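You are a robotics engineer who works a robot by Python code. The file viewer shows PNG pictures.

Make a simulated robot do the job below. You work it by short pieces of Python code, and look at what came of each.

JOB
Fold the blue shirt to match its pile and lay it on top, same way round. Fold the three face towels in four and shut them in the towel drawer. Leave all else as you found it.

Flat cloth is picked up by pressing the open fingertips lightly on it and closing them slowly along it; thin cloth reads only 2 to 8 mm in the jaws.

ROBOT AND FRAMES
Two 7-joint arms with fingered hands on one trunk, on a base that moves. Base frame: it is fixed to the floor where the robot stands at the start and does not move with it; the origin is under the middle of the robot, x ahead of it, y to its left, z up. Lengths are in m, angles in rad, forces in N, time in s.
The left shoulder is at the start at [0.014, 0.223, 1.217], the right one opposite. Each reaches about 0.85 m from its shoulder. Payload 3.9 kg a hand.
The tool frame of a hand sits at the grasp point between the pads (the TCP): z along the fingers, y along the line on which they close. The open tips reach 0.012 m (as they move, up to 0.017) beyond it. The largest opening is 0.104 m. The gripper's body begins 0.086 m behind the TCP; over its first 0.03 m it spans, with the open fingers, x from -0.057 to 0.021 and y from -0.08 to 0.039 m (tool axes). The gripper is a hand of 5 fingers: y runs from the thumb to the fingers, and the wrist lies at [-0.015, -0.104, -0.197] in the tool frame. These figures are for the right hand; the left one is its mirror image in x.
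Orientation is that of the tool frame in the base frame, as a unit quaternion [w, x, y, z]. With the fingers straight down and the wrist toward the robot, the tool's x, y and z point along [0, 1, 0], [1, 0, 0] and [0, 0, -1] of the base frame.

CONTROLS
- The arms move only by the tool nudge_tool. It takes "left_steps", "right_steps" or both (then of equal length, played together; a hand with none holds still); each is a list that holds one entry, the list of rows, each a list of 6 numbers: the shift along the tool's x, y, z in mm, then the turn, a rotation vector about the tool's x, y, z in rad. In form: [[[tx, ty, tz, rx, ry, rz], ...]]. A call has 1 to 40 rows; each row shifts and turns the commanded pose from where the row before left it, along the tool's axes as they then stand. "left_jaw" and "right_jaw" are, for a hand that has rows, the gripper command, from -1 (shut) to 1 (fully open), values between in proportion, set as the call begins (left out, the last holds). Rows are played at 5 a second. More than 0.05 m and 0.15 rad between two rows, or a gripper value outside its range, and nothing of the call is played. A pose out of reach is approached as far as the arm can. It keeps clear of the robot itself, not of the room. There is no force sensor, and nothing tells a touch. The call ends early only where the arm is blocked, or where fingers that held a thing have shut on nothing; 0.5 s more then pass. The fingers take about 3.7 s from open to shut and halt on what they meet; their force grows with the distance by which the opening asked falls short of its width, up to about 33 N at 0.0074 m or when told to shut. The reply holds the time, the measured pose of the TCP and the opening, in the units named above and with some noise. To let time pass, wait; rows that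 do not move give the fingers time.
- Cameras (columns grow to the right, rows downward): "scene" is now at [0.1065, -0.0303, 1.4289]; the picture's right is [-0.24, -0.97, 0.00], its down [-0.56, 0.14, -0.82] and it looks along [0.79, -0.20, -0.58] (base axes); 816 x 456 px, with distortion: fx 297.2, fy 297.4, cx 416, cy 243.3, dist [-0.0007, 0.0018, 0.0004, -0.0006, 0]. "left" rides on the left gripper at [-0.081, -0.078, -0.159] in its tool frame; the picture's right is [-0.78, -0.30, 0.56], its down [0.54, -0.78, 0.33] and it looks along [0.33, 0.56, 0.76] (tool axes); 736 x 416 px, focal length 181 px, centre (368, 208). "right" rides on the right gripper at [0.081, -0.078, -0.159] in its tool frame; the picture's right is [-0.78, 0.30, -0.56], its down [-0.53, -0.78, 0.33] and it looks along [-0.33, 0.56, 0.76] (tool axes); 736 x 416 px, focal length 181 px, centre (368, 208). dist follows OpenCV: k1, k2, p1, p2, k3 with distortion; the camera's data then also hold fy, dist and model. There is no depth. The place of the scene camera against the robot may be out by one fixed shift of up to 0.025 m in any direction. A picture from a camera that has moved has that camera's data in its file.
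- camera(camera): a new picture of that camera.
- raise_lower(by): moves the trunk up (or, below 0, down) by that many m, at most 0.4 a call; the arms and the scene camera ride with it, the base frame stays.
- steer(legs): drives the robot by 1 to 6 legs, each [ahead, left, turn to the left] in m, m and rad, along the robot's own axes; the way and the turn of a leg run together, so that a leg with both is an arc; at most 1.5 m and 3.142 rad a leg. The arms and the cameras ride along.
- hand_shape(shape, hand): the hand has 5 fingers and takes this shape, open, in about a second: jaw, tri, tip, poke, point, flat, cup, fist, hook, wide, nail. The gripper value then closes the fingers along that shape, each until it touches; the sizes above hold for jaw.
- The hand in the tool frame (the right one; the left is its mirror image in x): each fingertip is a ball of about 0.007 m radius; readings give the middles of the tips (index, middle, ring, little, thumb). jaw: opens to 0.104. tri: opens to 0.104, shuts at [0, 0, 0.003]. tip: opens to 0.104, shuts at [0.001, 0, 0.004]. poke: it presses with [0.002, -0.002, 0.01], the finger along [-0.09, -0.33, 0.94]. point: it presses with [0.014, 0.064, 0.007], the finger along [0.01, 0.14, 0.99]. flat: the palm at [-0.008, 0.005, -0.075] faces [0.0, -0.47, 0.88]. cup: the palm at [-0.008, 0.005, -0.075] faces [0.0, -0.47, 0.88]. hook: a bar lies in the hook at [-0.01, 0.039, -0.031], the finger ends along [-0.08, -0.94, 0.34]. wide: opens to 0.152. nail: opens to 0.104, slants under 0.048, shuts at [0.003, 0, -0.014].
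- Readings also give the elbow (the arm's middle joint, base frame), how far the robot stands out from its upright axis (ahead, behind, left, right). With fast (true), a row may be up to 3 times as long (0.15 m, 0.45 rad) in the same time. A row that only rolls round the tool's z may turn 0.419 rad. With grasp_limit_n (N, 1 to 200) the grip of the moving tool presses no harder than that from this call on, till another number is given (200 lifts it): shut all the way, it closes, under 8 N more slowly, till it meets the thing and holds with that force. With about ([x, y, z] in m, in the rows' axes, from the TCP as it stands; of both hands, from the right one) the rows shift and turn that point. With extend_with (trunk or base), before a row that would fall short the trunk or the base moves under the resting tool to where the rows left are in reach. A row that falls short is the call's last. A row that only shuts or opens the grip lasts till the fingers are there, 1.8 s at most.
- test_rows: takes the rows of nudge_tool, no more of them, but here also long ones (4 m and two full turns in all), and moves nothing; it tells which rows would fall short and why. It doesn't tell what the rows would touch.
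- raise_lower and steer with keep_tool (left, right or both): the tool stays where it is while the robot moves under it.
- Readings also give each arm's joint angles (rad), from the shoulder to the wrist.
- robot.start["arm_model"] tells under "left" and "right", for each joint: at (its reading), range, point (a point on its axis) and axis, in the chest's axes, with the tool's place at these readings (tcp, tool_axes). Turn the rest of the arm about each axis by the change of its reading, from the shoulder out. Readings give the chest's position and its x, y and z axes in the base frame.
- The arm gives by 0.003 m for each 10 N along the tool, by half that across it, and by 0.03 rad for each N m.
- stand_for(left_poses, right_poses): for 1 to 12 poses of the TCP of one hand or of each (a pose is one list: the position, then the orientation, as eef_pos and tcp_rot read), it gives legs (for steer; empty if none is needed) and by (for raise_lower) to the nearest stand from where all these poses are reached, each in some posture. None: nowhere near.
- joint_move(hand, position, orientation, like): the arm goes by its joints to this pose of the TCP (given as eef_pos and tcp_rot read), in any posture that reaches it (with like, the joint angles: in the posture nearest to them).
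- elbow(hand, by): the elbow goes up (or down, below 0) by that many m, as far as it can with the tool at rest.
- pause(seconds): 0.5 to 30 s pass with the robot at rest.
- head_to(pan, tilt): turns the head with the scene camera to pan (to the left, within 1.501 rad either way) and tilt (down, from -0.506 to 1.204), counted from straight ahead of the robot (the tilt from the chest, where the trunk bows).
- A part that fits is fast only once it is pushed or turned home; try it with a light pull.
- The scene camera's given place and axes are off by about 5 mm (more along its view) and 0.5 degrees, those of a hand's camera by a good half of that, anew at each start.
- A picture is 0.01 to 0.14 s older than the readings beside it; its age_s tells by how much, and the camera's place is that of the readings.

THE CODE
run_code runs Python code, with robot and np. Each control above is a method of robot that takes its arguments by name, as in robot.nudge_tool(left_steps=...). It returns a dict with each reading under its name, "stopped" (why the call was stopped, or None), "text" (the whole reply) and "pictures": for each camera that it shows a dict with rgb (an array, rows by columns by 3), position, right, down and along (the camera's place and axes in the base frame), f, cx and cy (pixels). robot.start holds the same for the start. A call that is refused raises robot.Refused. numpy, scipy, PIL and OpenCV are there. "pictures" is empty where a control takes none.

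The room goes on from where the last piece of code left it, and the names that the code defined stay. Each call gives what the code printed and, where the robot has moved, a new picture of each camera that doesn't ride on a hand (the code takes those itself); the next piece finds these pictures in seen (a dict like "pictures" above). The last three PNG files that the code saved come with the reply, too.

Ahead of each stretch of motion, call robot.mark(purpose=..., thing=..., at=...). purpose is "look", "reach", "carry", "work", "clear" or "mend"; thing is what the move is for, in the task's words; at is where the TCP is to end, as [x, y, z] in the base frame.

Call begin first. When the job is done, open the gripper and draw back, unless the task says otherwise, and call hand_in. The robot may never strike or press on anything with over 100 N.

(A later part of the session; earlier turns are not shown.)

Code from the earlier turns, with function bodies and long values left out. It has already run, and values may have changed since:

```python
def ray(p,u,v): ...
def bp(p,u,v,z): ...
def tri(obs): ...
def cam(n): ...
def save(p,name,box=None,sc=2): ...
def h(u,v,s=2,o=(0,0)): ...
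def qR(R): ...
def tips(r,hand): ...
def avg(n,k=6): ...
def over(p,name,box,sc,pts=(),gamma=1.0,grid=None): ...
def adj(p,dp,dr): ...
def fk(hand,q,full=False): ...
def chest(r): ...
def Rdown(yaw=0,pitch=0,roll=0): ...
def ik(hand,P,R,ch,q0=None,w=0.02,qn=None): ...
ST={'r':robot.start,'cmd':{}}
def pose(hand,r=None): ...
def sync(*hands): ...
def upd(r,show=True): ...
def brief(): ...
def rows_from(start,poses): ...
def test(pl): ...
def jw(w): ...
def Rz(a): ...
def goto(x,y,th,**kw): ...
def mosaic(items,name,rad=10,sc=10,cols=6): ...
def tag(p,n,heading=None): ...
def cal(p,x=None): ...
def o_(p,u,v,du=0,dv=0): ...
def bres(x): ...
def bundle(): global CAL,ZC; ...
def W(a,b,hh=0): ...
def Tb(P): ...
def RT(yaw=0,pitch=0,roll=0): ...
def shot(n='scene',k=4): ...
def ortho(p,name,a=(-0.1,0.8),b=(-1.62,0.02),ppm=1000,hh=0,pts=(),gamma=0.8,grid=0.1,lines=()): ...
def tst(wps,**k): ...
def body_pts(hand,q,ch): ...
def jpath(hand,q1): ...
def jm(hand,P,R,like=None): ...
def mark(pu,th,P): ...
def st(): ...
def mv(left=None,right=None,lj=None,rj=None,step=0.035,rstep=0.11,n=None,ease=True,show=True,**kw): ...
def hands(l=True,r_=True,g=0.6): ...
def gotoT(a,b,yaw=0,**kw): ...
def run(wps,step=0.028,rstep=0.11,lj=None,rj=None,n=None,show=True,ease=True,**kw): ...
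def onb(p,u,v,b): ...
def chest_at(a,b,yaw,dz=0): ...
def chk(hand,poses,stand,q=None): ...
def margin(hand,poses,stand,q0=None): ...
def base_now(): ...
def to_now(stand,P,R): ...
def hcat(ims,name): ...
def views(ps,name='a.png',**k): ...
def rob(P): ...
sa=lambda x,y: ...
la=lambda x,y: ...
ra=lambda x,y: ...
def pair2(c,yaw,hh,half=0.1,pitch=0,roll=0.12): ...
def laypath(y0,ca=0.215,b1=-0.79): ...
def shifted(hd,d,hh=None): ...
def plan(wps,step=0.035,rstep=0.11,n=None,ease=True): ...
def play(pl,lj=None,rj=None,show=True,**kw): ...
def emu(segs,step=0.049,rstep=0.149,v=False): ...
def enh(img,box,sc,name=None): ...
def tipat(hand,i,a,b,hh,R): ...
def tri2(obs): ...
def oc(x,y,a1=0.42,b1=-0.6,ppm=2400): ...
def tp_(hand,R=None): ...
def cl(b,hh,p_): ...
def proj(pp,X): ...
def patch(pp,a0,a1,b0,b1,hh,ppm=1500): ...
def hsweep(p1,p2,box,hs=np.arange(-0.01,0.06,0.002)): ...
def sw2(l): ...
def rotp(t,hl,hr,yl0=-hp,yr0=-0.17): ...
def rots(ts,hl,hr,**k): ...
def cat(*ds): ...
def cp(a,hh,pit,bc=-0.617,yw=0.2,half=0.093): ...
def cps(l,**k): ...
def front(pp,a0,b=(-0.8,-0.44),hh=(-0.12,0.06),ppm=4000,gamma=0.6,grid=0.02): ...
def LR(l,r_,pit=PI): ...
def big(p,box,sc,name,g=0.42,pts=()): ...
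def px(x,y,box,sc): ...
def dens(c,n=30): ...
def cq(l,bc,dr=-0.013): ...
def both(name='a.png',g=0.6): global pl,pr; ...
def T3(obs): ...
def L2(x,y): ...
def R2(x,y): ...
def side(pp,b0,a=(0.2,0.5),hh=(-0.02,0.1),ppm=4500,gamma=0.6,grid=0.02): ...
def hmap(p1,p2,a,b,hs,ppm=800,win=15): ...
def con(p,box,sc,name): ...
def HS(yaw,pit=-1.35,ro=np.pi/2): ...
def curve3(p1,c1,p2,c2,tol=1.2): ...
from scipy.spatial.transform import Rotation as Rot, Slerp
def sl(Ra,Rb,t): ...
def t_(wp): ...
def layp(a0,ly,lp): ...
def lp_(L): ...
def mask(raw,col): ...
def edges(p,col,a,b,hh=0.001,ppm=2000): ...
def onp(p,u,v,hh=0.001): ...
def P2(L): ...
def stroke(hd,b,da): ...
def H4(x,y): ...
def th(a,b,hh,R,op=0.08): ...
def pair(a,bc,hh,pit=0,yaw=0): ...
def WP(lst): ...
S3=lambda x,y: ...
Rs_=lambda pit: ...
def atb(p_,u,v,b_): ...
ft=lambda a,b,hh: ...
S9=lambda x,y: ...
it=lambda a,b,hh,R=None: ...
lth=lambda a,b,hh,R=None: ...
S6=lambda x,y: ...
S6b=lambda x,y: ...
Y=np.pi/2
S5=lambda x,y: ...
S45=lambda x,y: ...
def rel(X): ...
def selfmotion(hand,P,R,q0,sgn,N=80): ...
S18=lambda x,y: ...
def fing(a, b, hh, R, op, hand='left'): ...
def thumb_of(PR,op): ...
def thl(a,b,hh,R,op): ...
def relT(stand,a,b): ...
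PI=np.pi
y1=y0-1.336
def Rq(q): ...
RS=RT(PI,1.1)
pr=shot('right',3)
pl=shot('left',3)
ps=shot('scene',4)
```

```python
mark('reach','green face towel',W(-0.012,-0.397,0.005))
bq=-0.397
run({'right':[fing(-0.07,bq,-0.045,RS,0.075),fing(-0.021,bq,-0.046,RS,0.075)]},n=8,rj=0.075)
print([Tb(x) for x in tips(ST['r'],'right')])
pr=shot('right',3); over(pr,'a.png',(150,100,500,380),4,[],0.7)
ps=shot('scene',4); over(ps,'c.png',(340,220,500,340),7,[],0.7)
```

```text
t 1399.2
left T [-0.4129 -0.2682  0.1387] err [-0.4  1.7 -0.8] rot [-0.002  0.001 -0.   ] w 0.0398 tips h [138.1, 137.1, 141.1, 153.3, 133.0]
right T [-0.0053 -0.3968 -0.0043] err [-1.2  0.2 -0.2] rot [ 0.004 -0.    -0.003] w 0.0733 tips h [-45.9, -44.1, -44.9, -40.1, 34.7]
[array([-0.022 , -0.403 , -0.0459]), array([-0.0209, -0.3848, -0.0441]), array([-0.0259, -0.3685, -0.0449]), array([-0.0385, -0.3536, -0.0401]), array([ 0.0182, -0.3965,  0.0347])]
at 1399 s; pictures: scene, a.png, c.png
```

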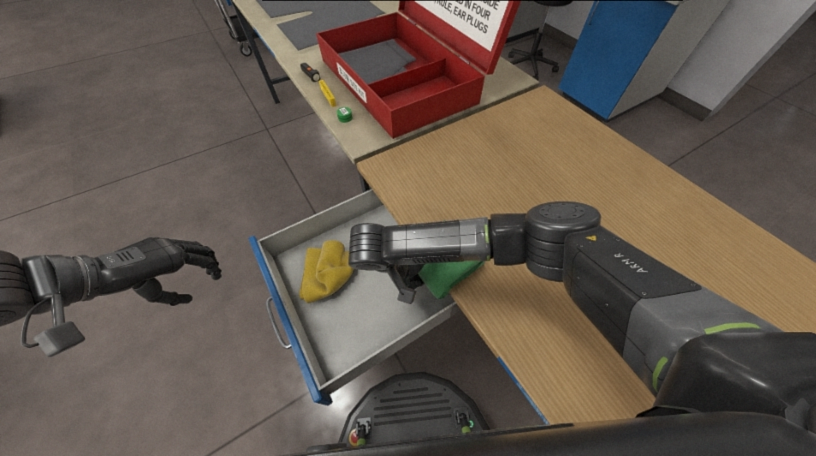

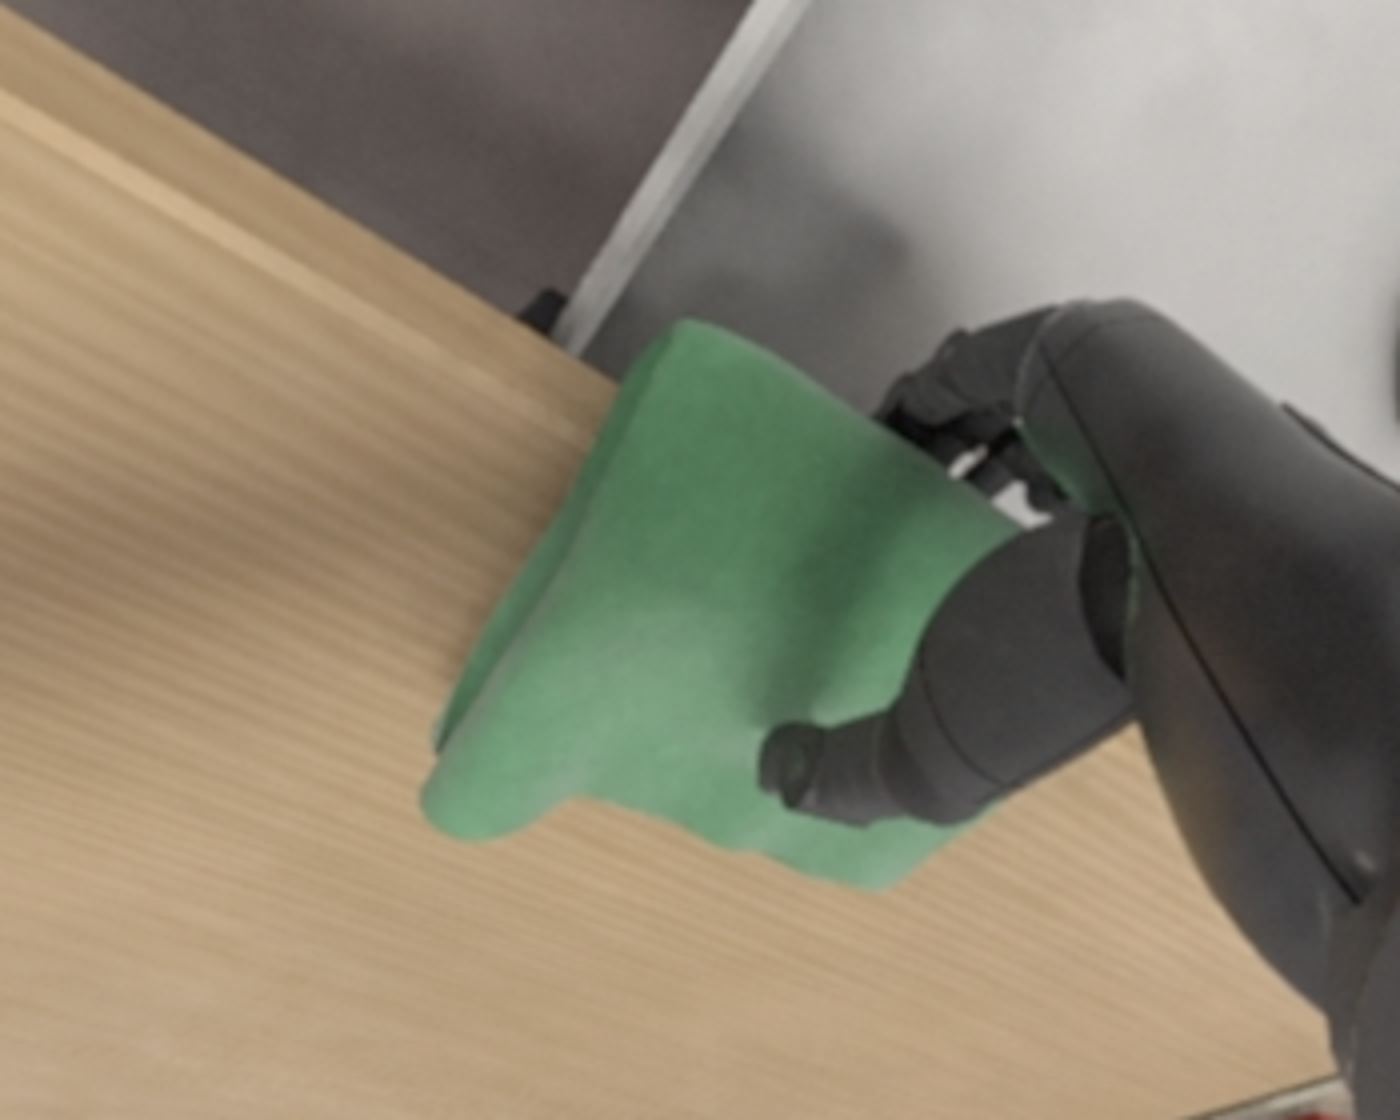

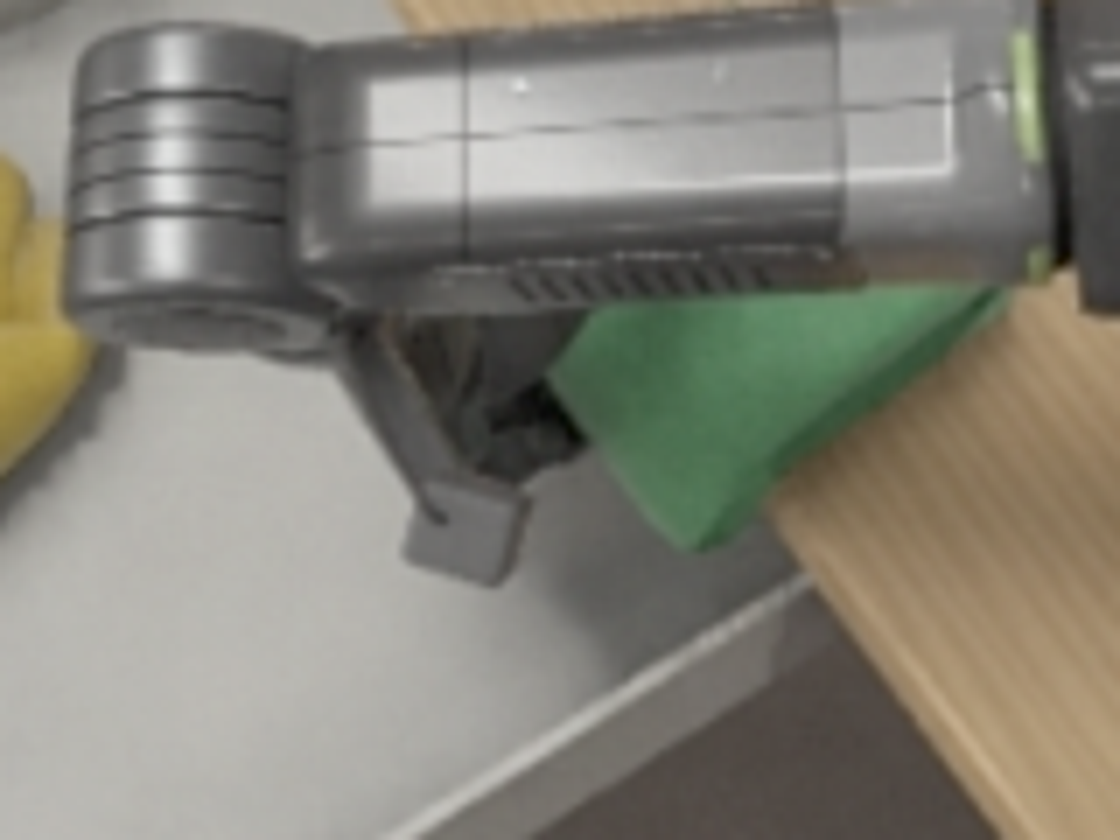

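```python
G1=fing(-0.0135,bq,-0.005,RS,0.011)
mark('reach','green face towel',G1[0])
run({'right':[G1]},n=11,ease=False,rj=0.007)
print([Tb(x) for x in tips(ST['r'],'right')])
pr=shot('right',3); over(pr,'a.png',(150,100,500,380),4,[],0.7)
ps=shot('scene',4); over(ps,'c.png',(340,220,500,340),7,[],0.7)
```

```text
t 1401.9
left T [-0.413  -0.2681  0.1387] err [-0.5  1.8 -0.8] rot [-0.002  0.001 -0.   ] w 0.0398 tips h [138.1, 137.1, 141.1, 153.3, 133.0]
right T [-0.0126 -0.3969  0.0078] err [-1.5  0.1 -0.6] rot [ 0.004 -0.    -0.003] w 0.0047 tips h [-1.9, -1.0, 5.3, 11.1, 22.9]
[array([-0.0126, -0.4027, -0.0019]), array([-0.0133, -0.3856, -0.001 ]), array([-0.0124, -0.369 ,  0.0053]), array([-0.0256, -0.3537,  0.0111]), array([-0.0001, -0.3968,  0.0229])]
at 1402 s; pictures: scene, a.png, c.png
```

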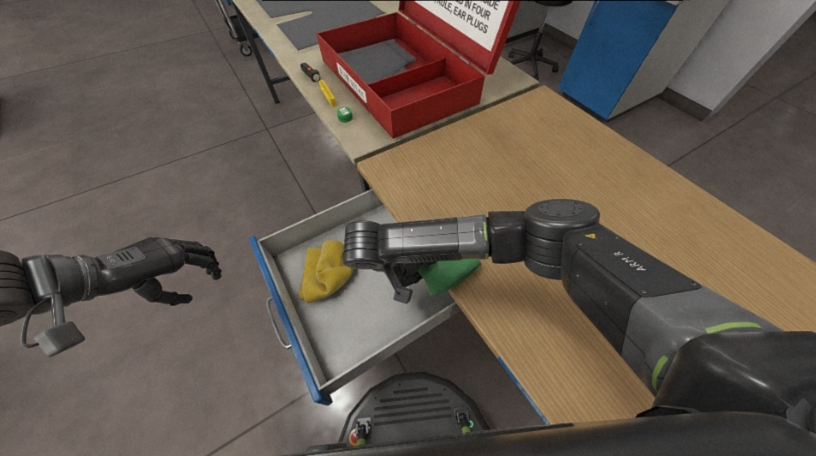

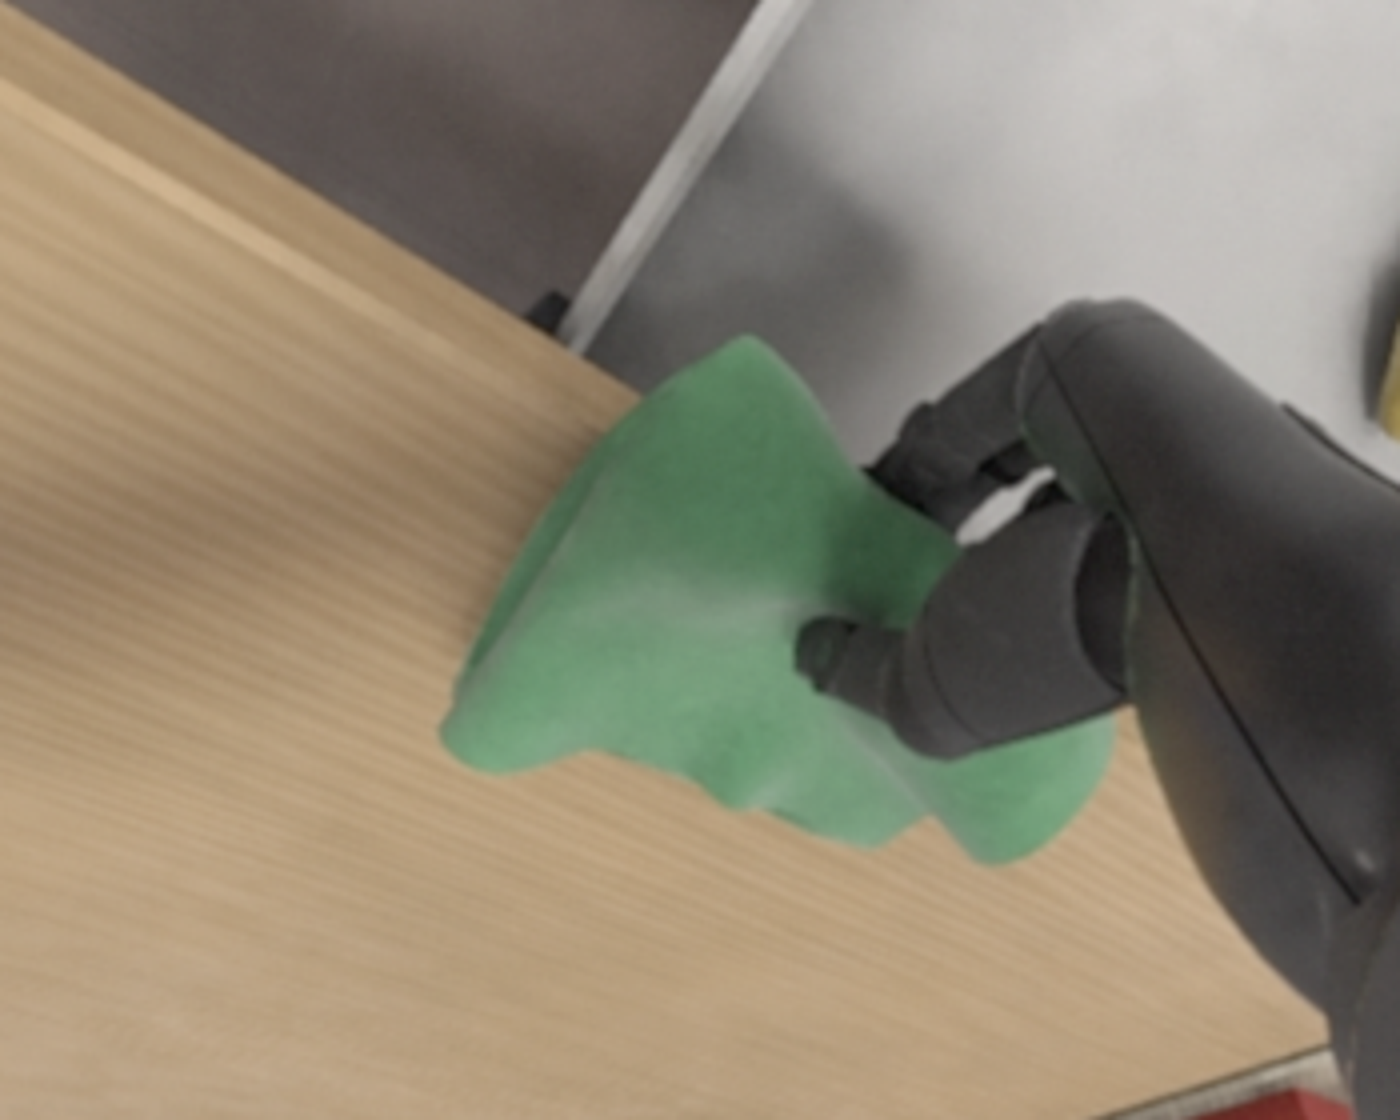

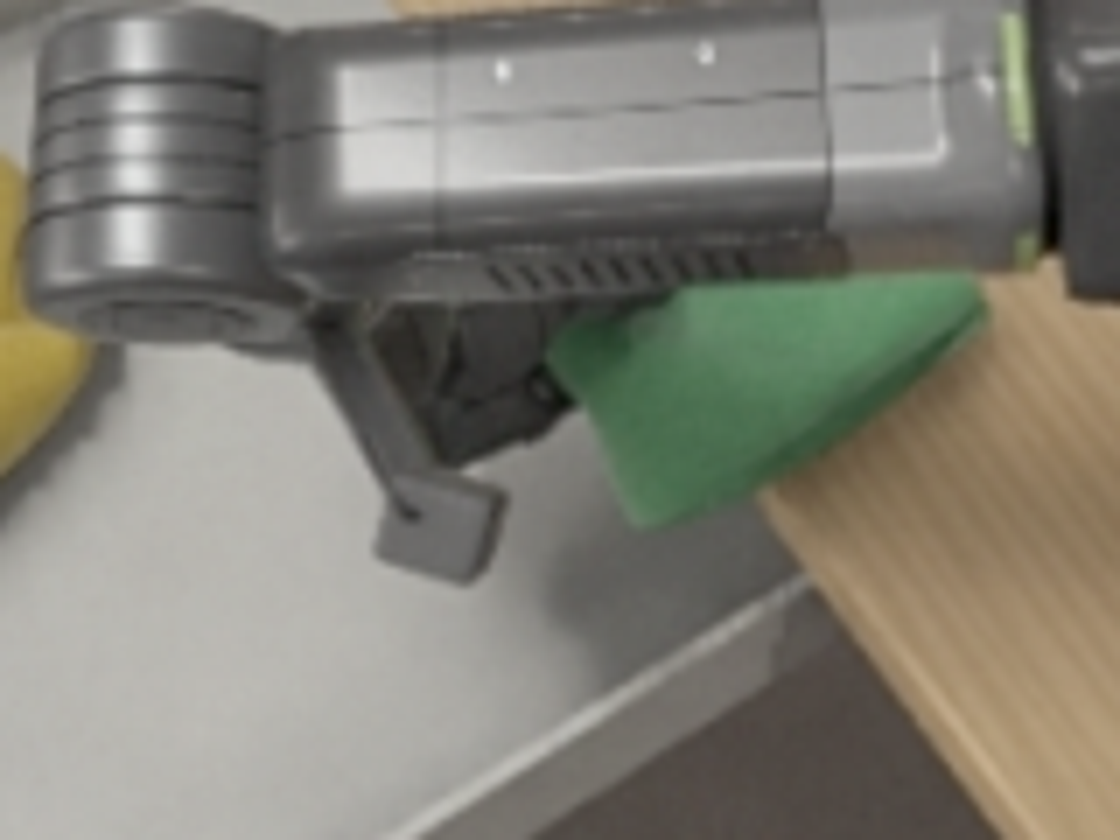

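```python
mark('carry','green face towel',W(-0.13,-0.39,-0.098))
run({'right':[(W(-0.035,-0.395,-0.008),RT(PI,1.1)),(W(-0.052,-0.392,-0.04),RT(PI,1.08)),(W(-0.06,-0.39,-0.068),RT(PI,1.05))]},step=0.015)
pr=shot('right',3); over(pr,'a.png',(150,100,500,400),4,[],0.7)
ps=shot('scene',4); over(ps,'c.png',(340,220,500,340),7,[],0.7)
pl=shot('left',3); over(pl,'b.png',(330,0,630,200),4,[],0.7)
```

```text
t 1404.2
left T [-0.4132 -0.2682  0.1385] err [-0.7  1.7 -1. ] rot [-0.002  0.001 -0.   ] w 0.0398 tips h [137.9, 136.9, 140.9, 153.1, 132.8]
right T [-0.0618 -0.3901 -0.069 ] err [-1.8 -0.1 -1. ] rot [ 0.002 -0.003 -0.001] w 0.0039 tips h [-78.7, -77.2, -69.3, -64.5, -53.3]
at 1405 s; pictures: scene, a.png, c.png, b.png
```

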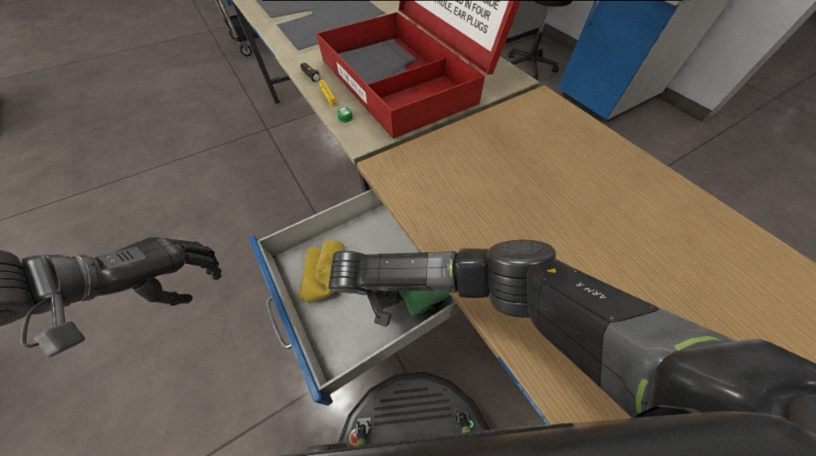

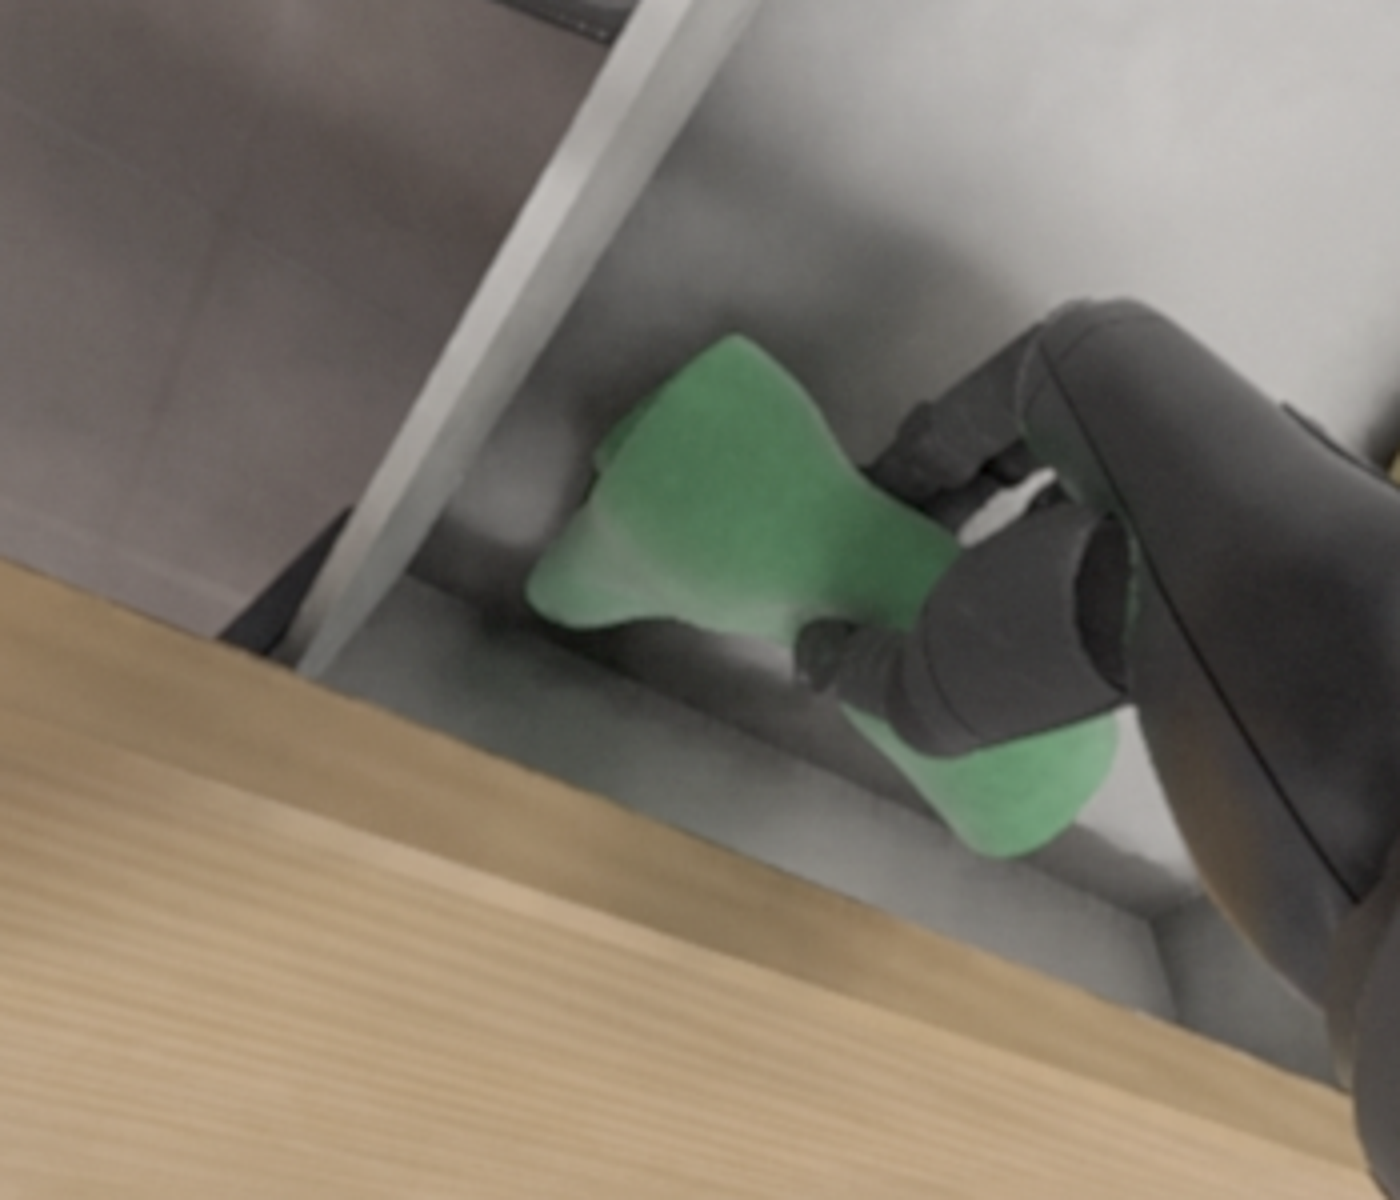

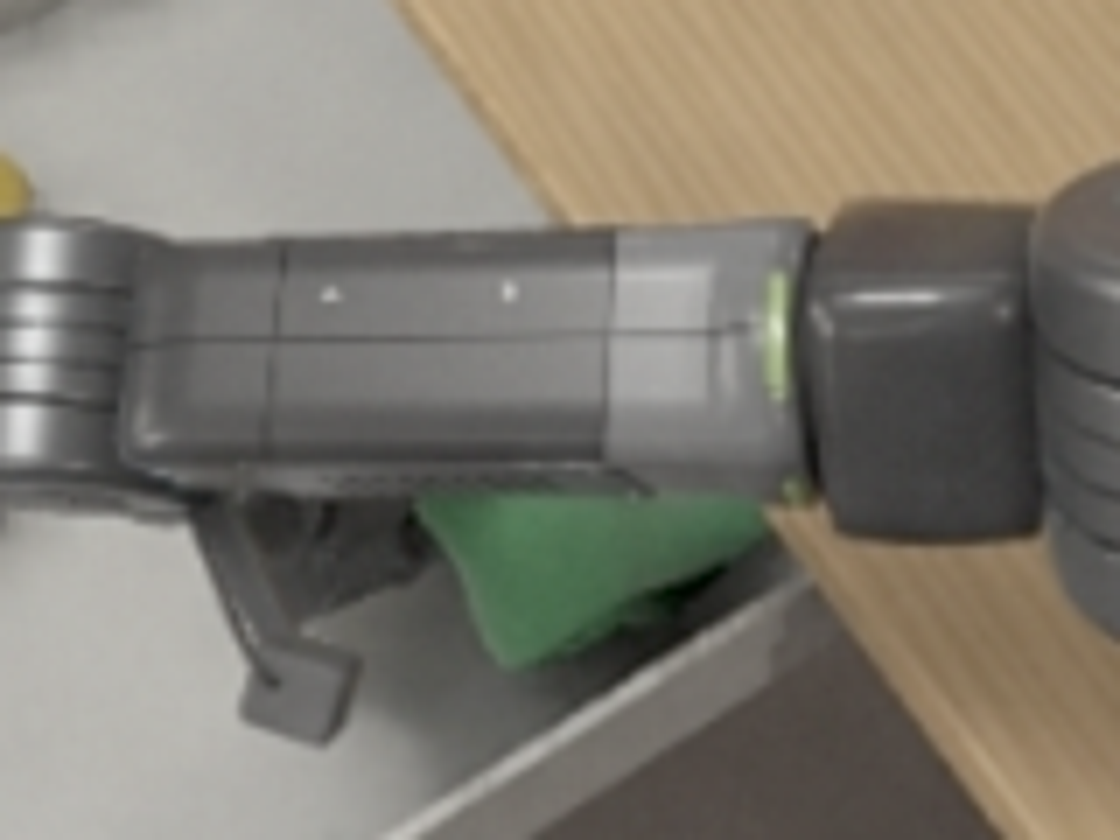

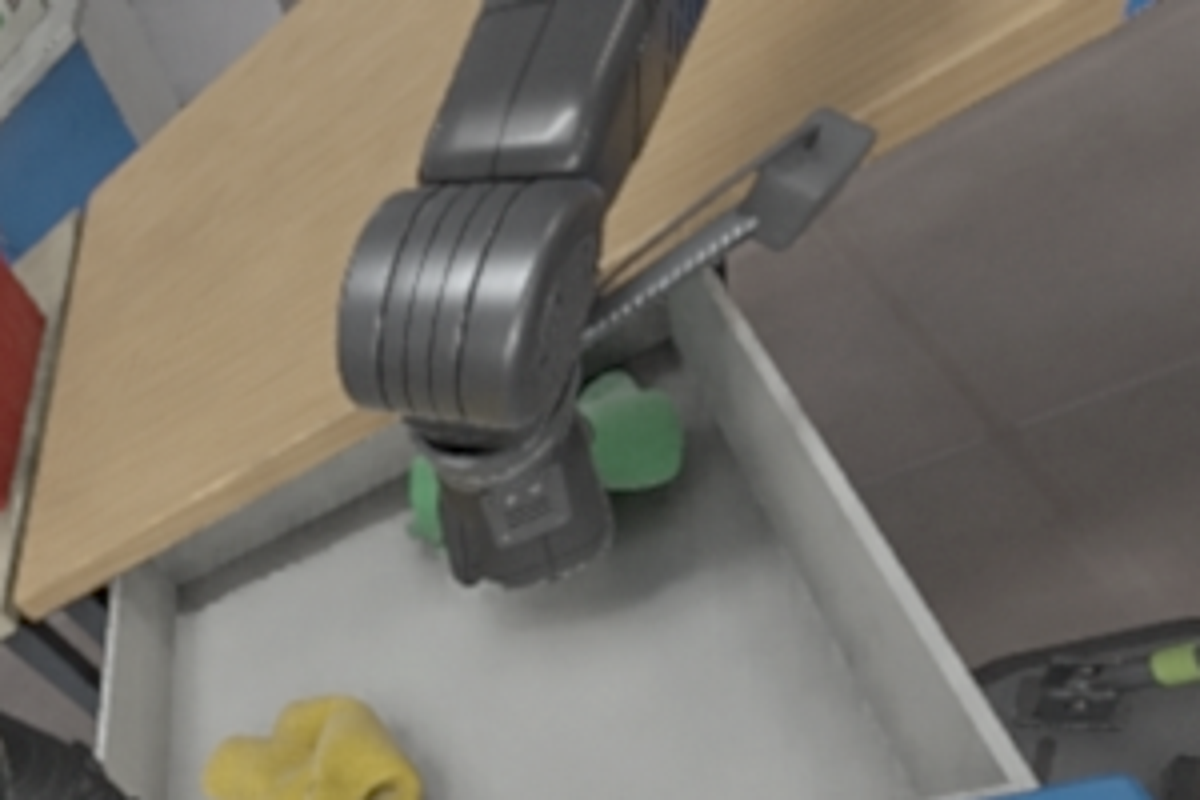

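```python
run({'right':[(W(-0.10,-0.385,-0.078),RT(PI,1.0)),(W(-0.145,-0.38,-0.096),RT(PI,0.85))]},step=0.015)
pr=shot('right',3); over(pr,'a.png',(150,100,500,400),4,[],0.7)
ps=shot('scene',4); over(ps,'c.png',(320,220,480,340),7,[],0.7)
```

```text
t 1407.2
left T [-0.4132 -0.2683  0.1388] err [-0.7  1.6 -0.7] rot [-0.002  0.001 -0.   ] w 0.0398 tips h [138.2, 137.2, 141.2, 153.4, 133.1]
right T [-0.147  -0.3802 -0.0964] err [-2.  -0.2 -0.4] rot [ 0.001 -0.    -0.002] w 0.0039 tips h [-105.8, -106.5, -96.7, -89.6, -84.9]
at 1407 s; pictures: scene, a.png, c.png
```

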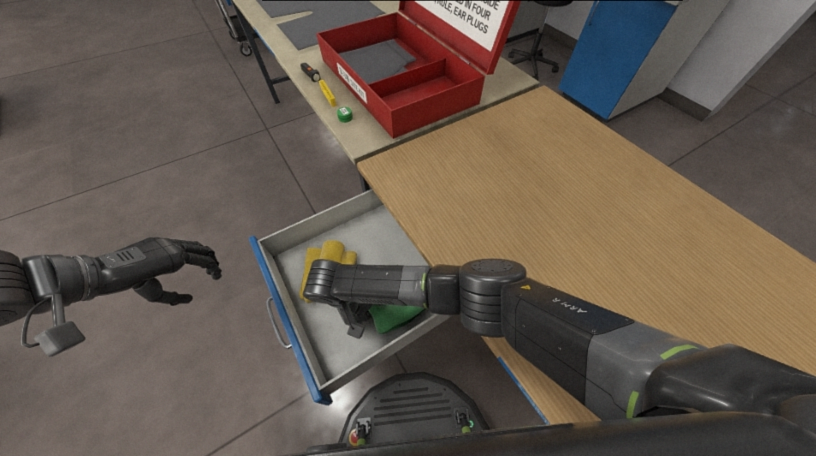

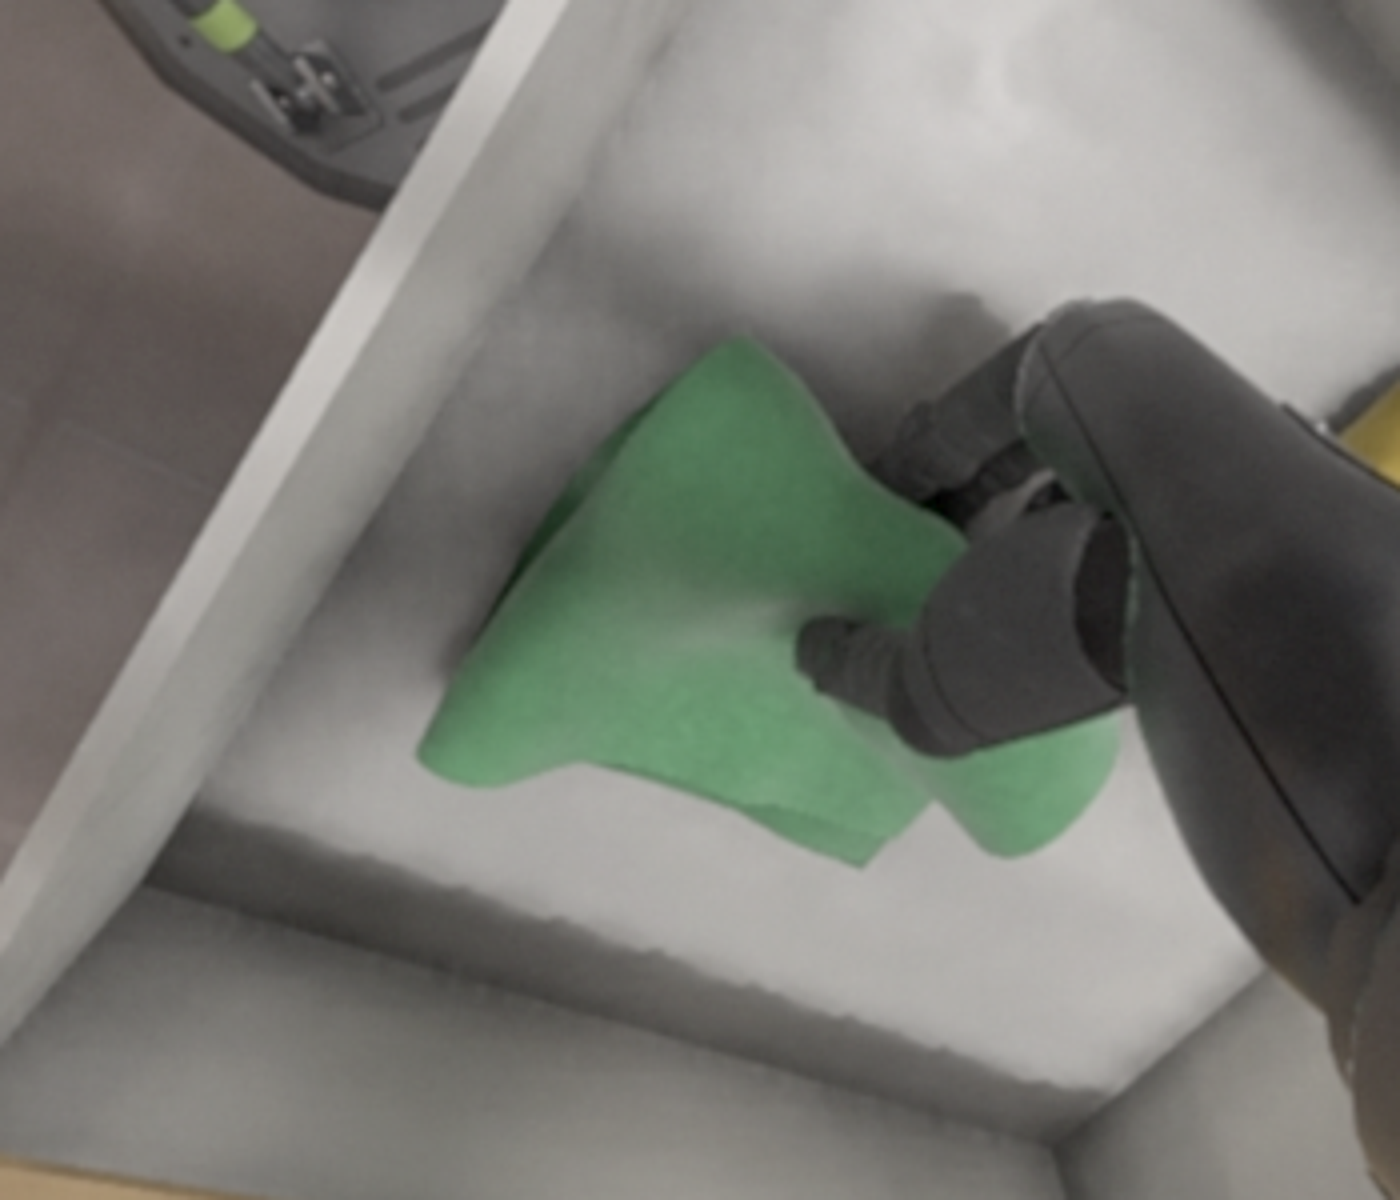

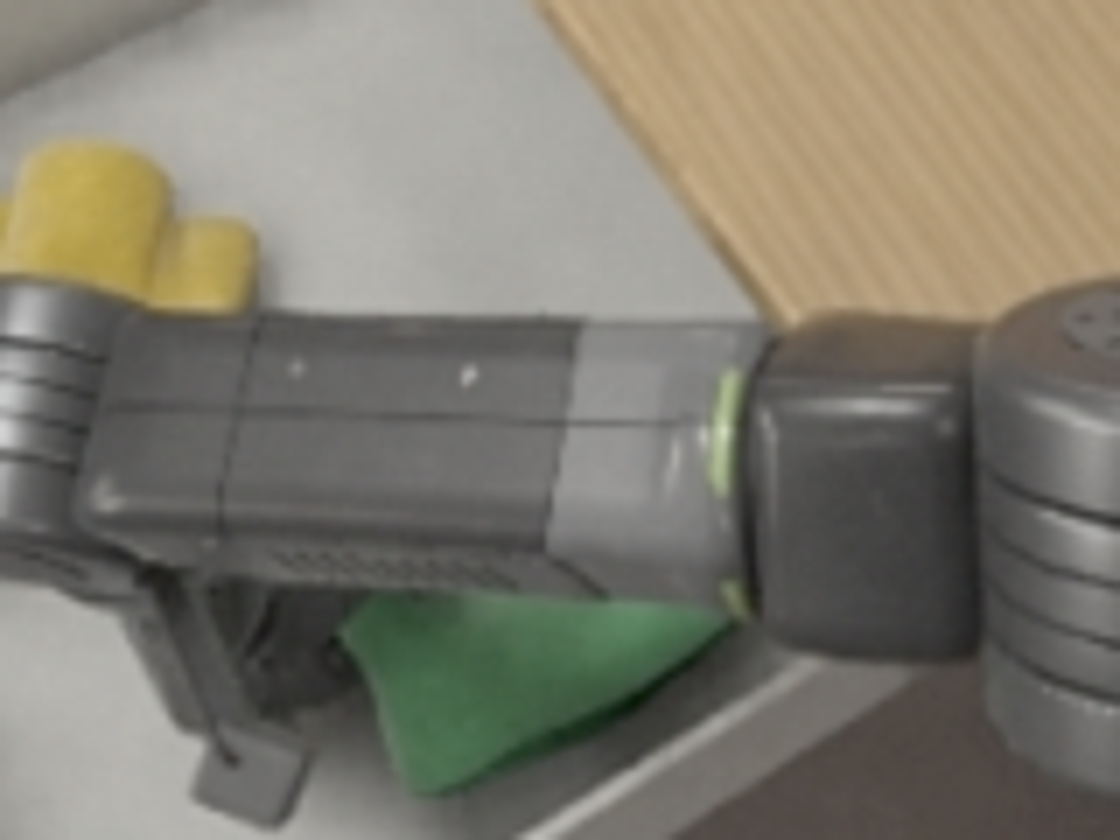

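```python
mark('clear','green face towel',W(-0.2,-0.38,-0.09))
run({'right':[(W(-0.148,-0.38,-0.091),RT(PI,0.8))]},n=6,rj=0.042)
pr=shot('right',2); over(pr,'b.png',(150,100,500,400),3,[],0.7)
run({'right':[(W(-0.175,-0.38,-0.093),RT(PI,0.62)),(W(-0.197,-0.38,-0.094),RT(PI,0.45))]},step=0.012)
pr=shot('right',3); over(pr,'a.png',(150,100,500,416),4,[],0.7)
ps=shot('scene',4); over(ps,'c.png',(320,220,480,340),7,[],0.7)
```

```text
t 1408.9
left T [-0.4132 -0.2683  0.1388] err [-0.7  1.6 -0.7] rot [-0.002  0.001 -0.   ] w 0.0398 tips h [138.2, 137.2, 141.2, 153.4, 133.1]
right T [-0.1499 -0.3804 -0.0909] err [-1.9 -0.4  0.1] rot [0.    0.001 0.001] w 0.0416 tips h [-113.9, -114.2, -111.1, -104.1, -72.7]
t 1410.3
left T [-0.4132 -0.2683  0.1388] err [-0.7  1.6 -0.7] rot [-0.002  0.001 -0.   ] w 0.0398 tips h [138.2, 137.2, 141.2, 153.4, 133.1]
right T [-0.1983 -0.3801 -0.0935] err [-1.3 -0.1  0.5] rot [0.    0.001 0.002] w 0.0413 tips h [-109.5, -109.9, -105.7, -95.6, -84.1]
at 1410 s; pictures: scene, b.png, a.png, c.png
```

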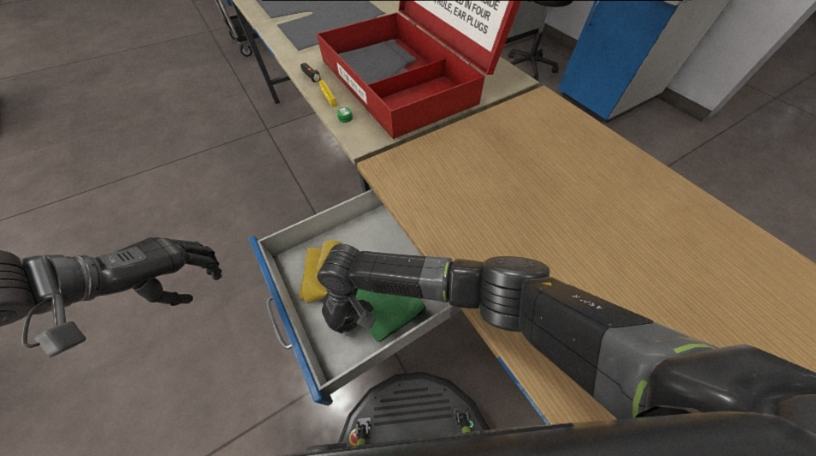

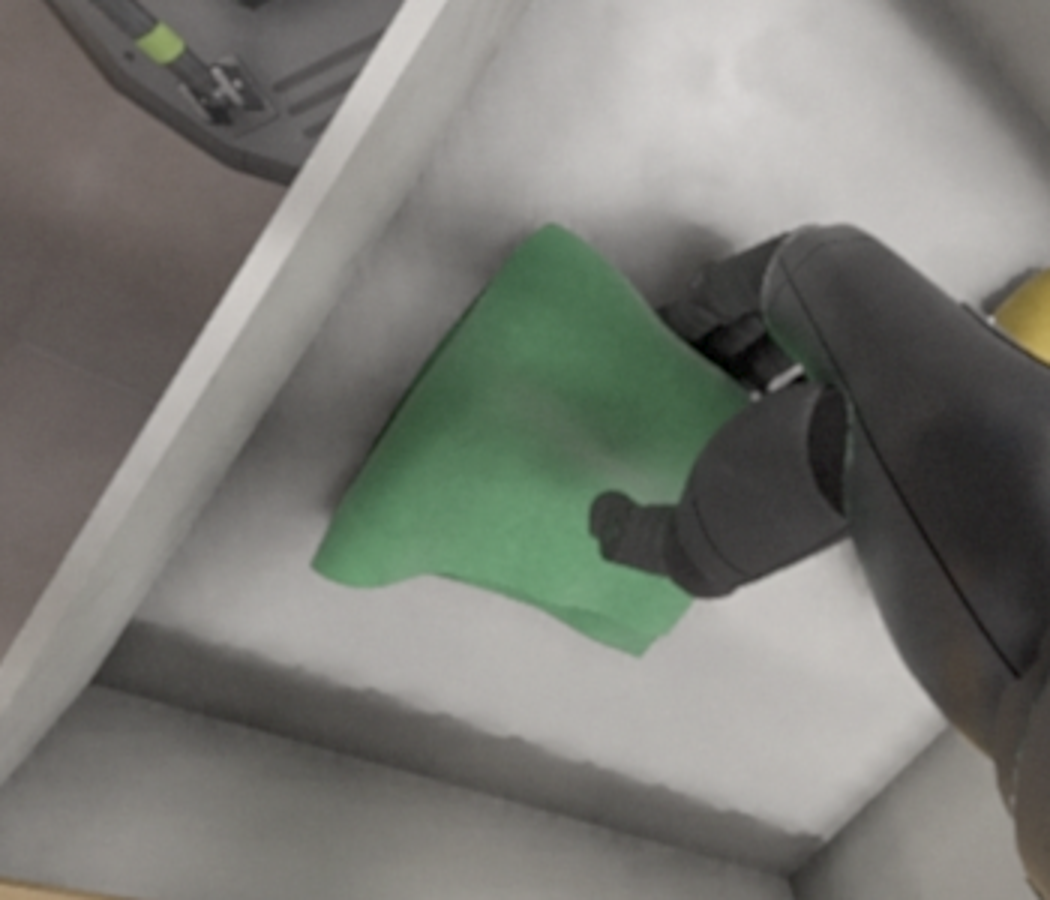

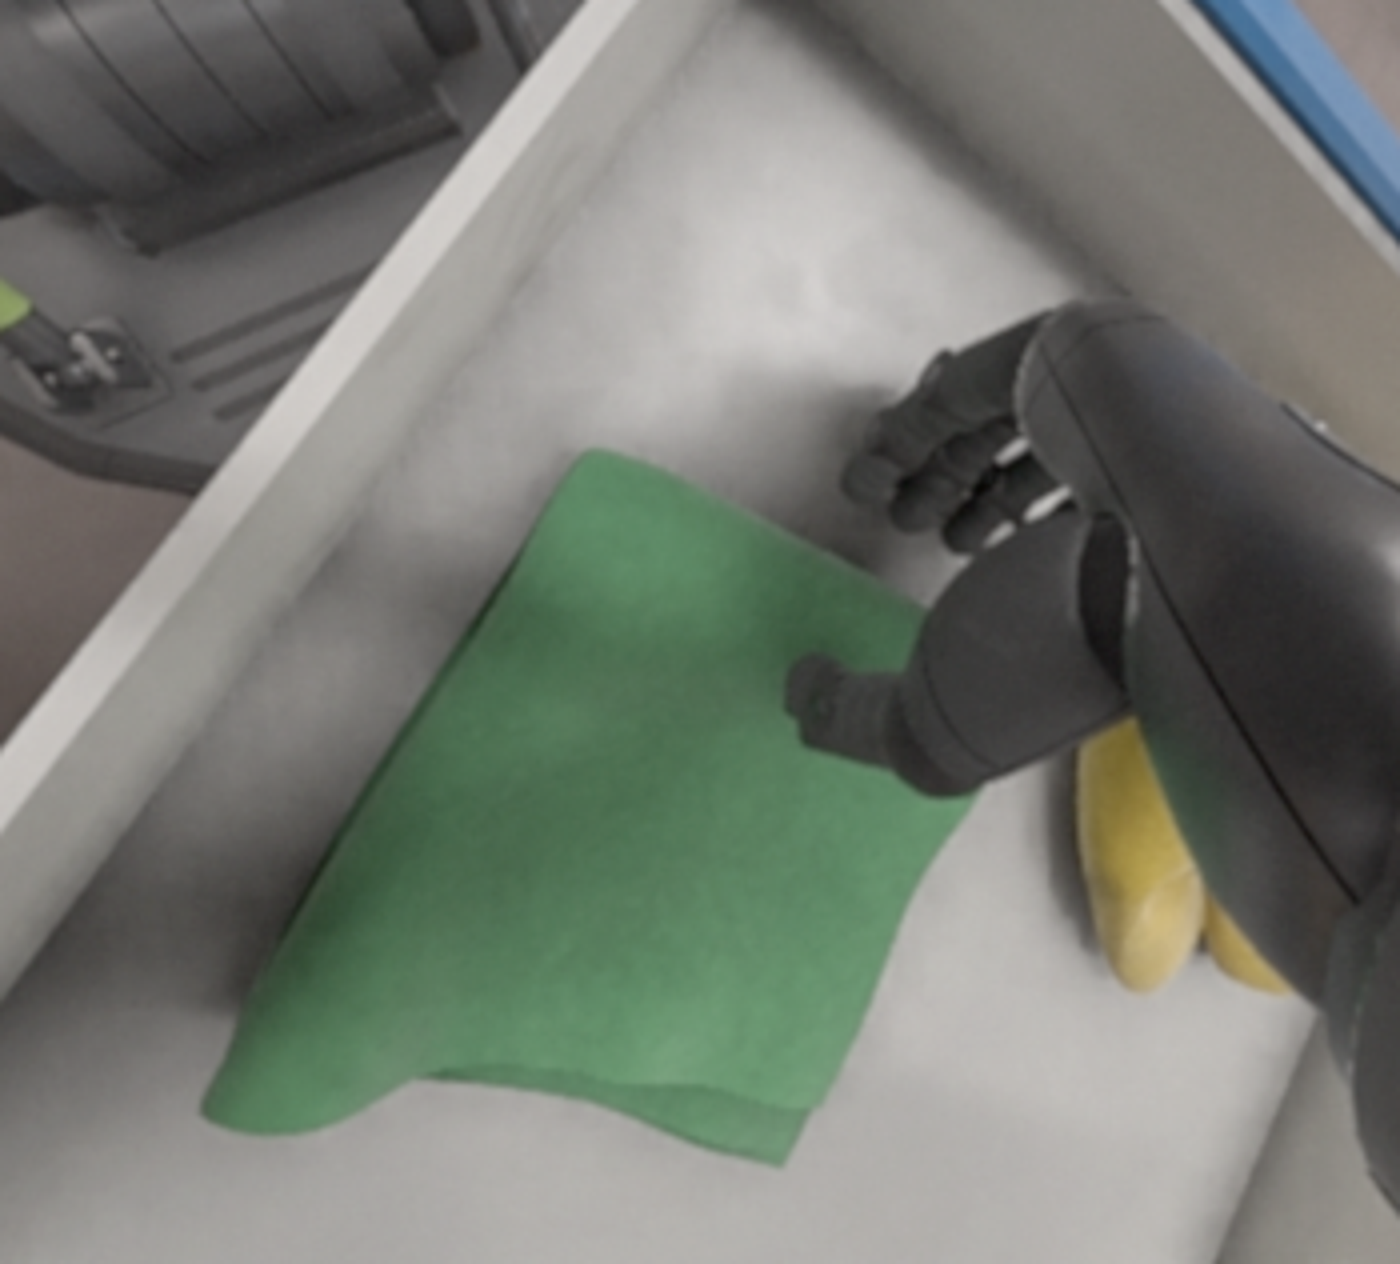

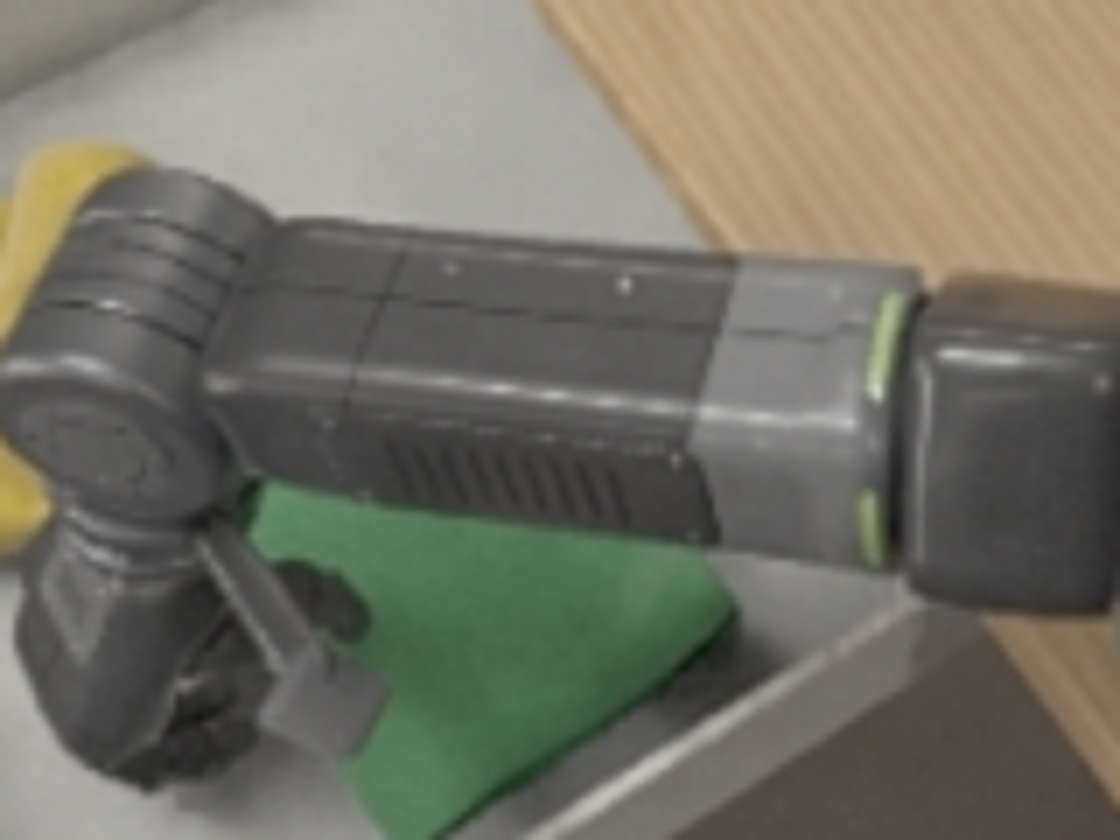

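```python
sync()
up=[(W(-0.2,-0.385,-0.04),RT(PI,0.35)),(W(-0.15,-0.41,0.09),RT(2.7,0.15)),(W(0.08,-0.62,0.13),RT(1.8,0))]
for ys in (0.0,0.4,Y):
    w=up+[(W(0.195,-0.93,0.12),RT(ys+0.2,0)),(W(0.197,-0.975,0.02),RT(ys,0)),(W(0.17,-0.65,0.02),RT(ys+0.8,0)),(W(0.1,-0.39,0.02),RT(ys+Y,0))]
    print(ys,emu([((-0.25,-0.7176,1.1025),{'right':w})]))
ortho(pr,'a.png',a=(-0.25,0.05),b=(-0.5,-0.2),ppm=2800,hh=-0.116,grid=0.05)
```

```text
0.0 (36, 'right hand would fall short: row 10, 11, 12, 13, 14, 15, 16, 17, 18, 19, 20, 21, 22, 23, 24, 25, 26, 27, 28, 29 (row 10: joint 4 at its end (1 is at the shoulder); short by 0.034 m and 0.087 rad; another posture of the arm reaches the last pose')
0.4 (34, 'right hand would fall short: row 10, 11, 12, 13, 14, 15, 16, 17, 18, 19, 20, 21, 22, 23, 24, 25, 26 (row 10: joint 4 at its end (1 is at the shoulder); short by 0.023 m and 0.07 rad; another posture of the arm reaches the last pose')
1.5707963267948966 (32, 'right hand would fall short: row 10, 11, 12, 13, 14, 15, 16, 17 (row 10: joint 4 at its end (1 is at the shoulder); short by 0.033 m and 0.087 rad; another posture of the arm reaches the last pose')
at 1410 s; pictures: scene, a.png
```

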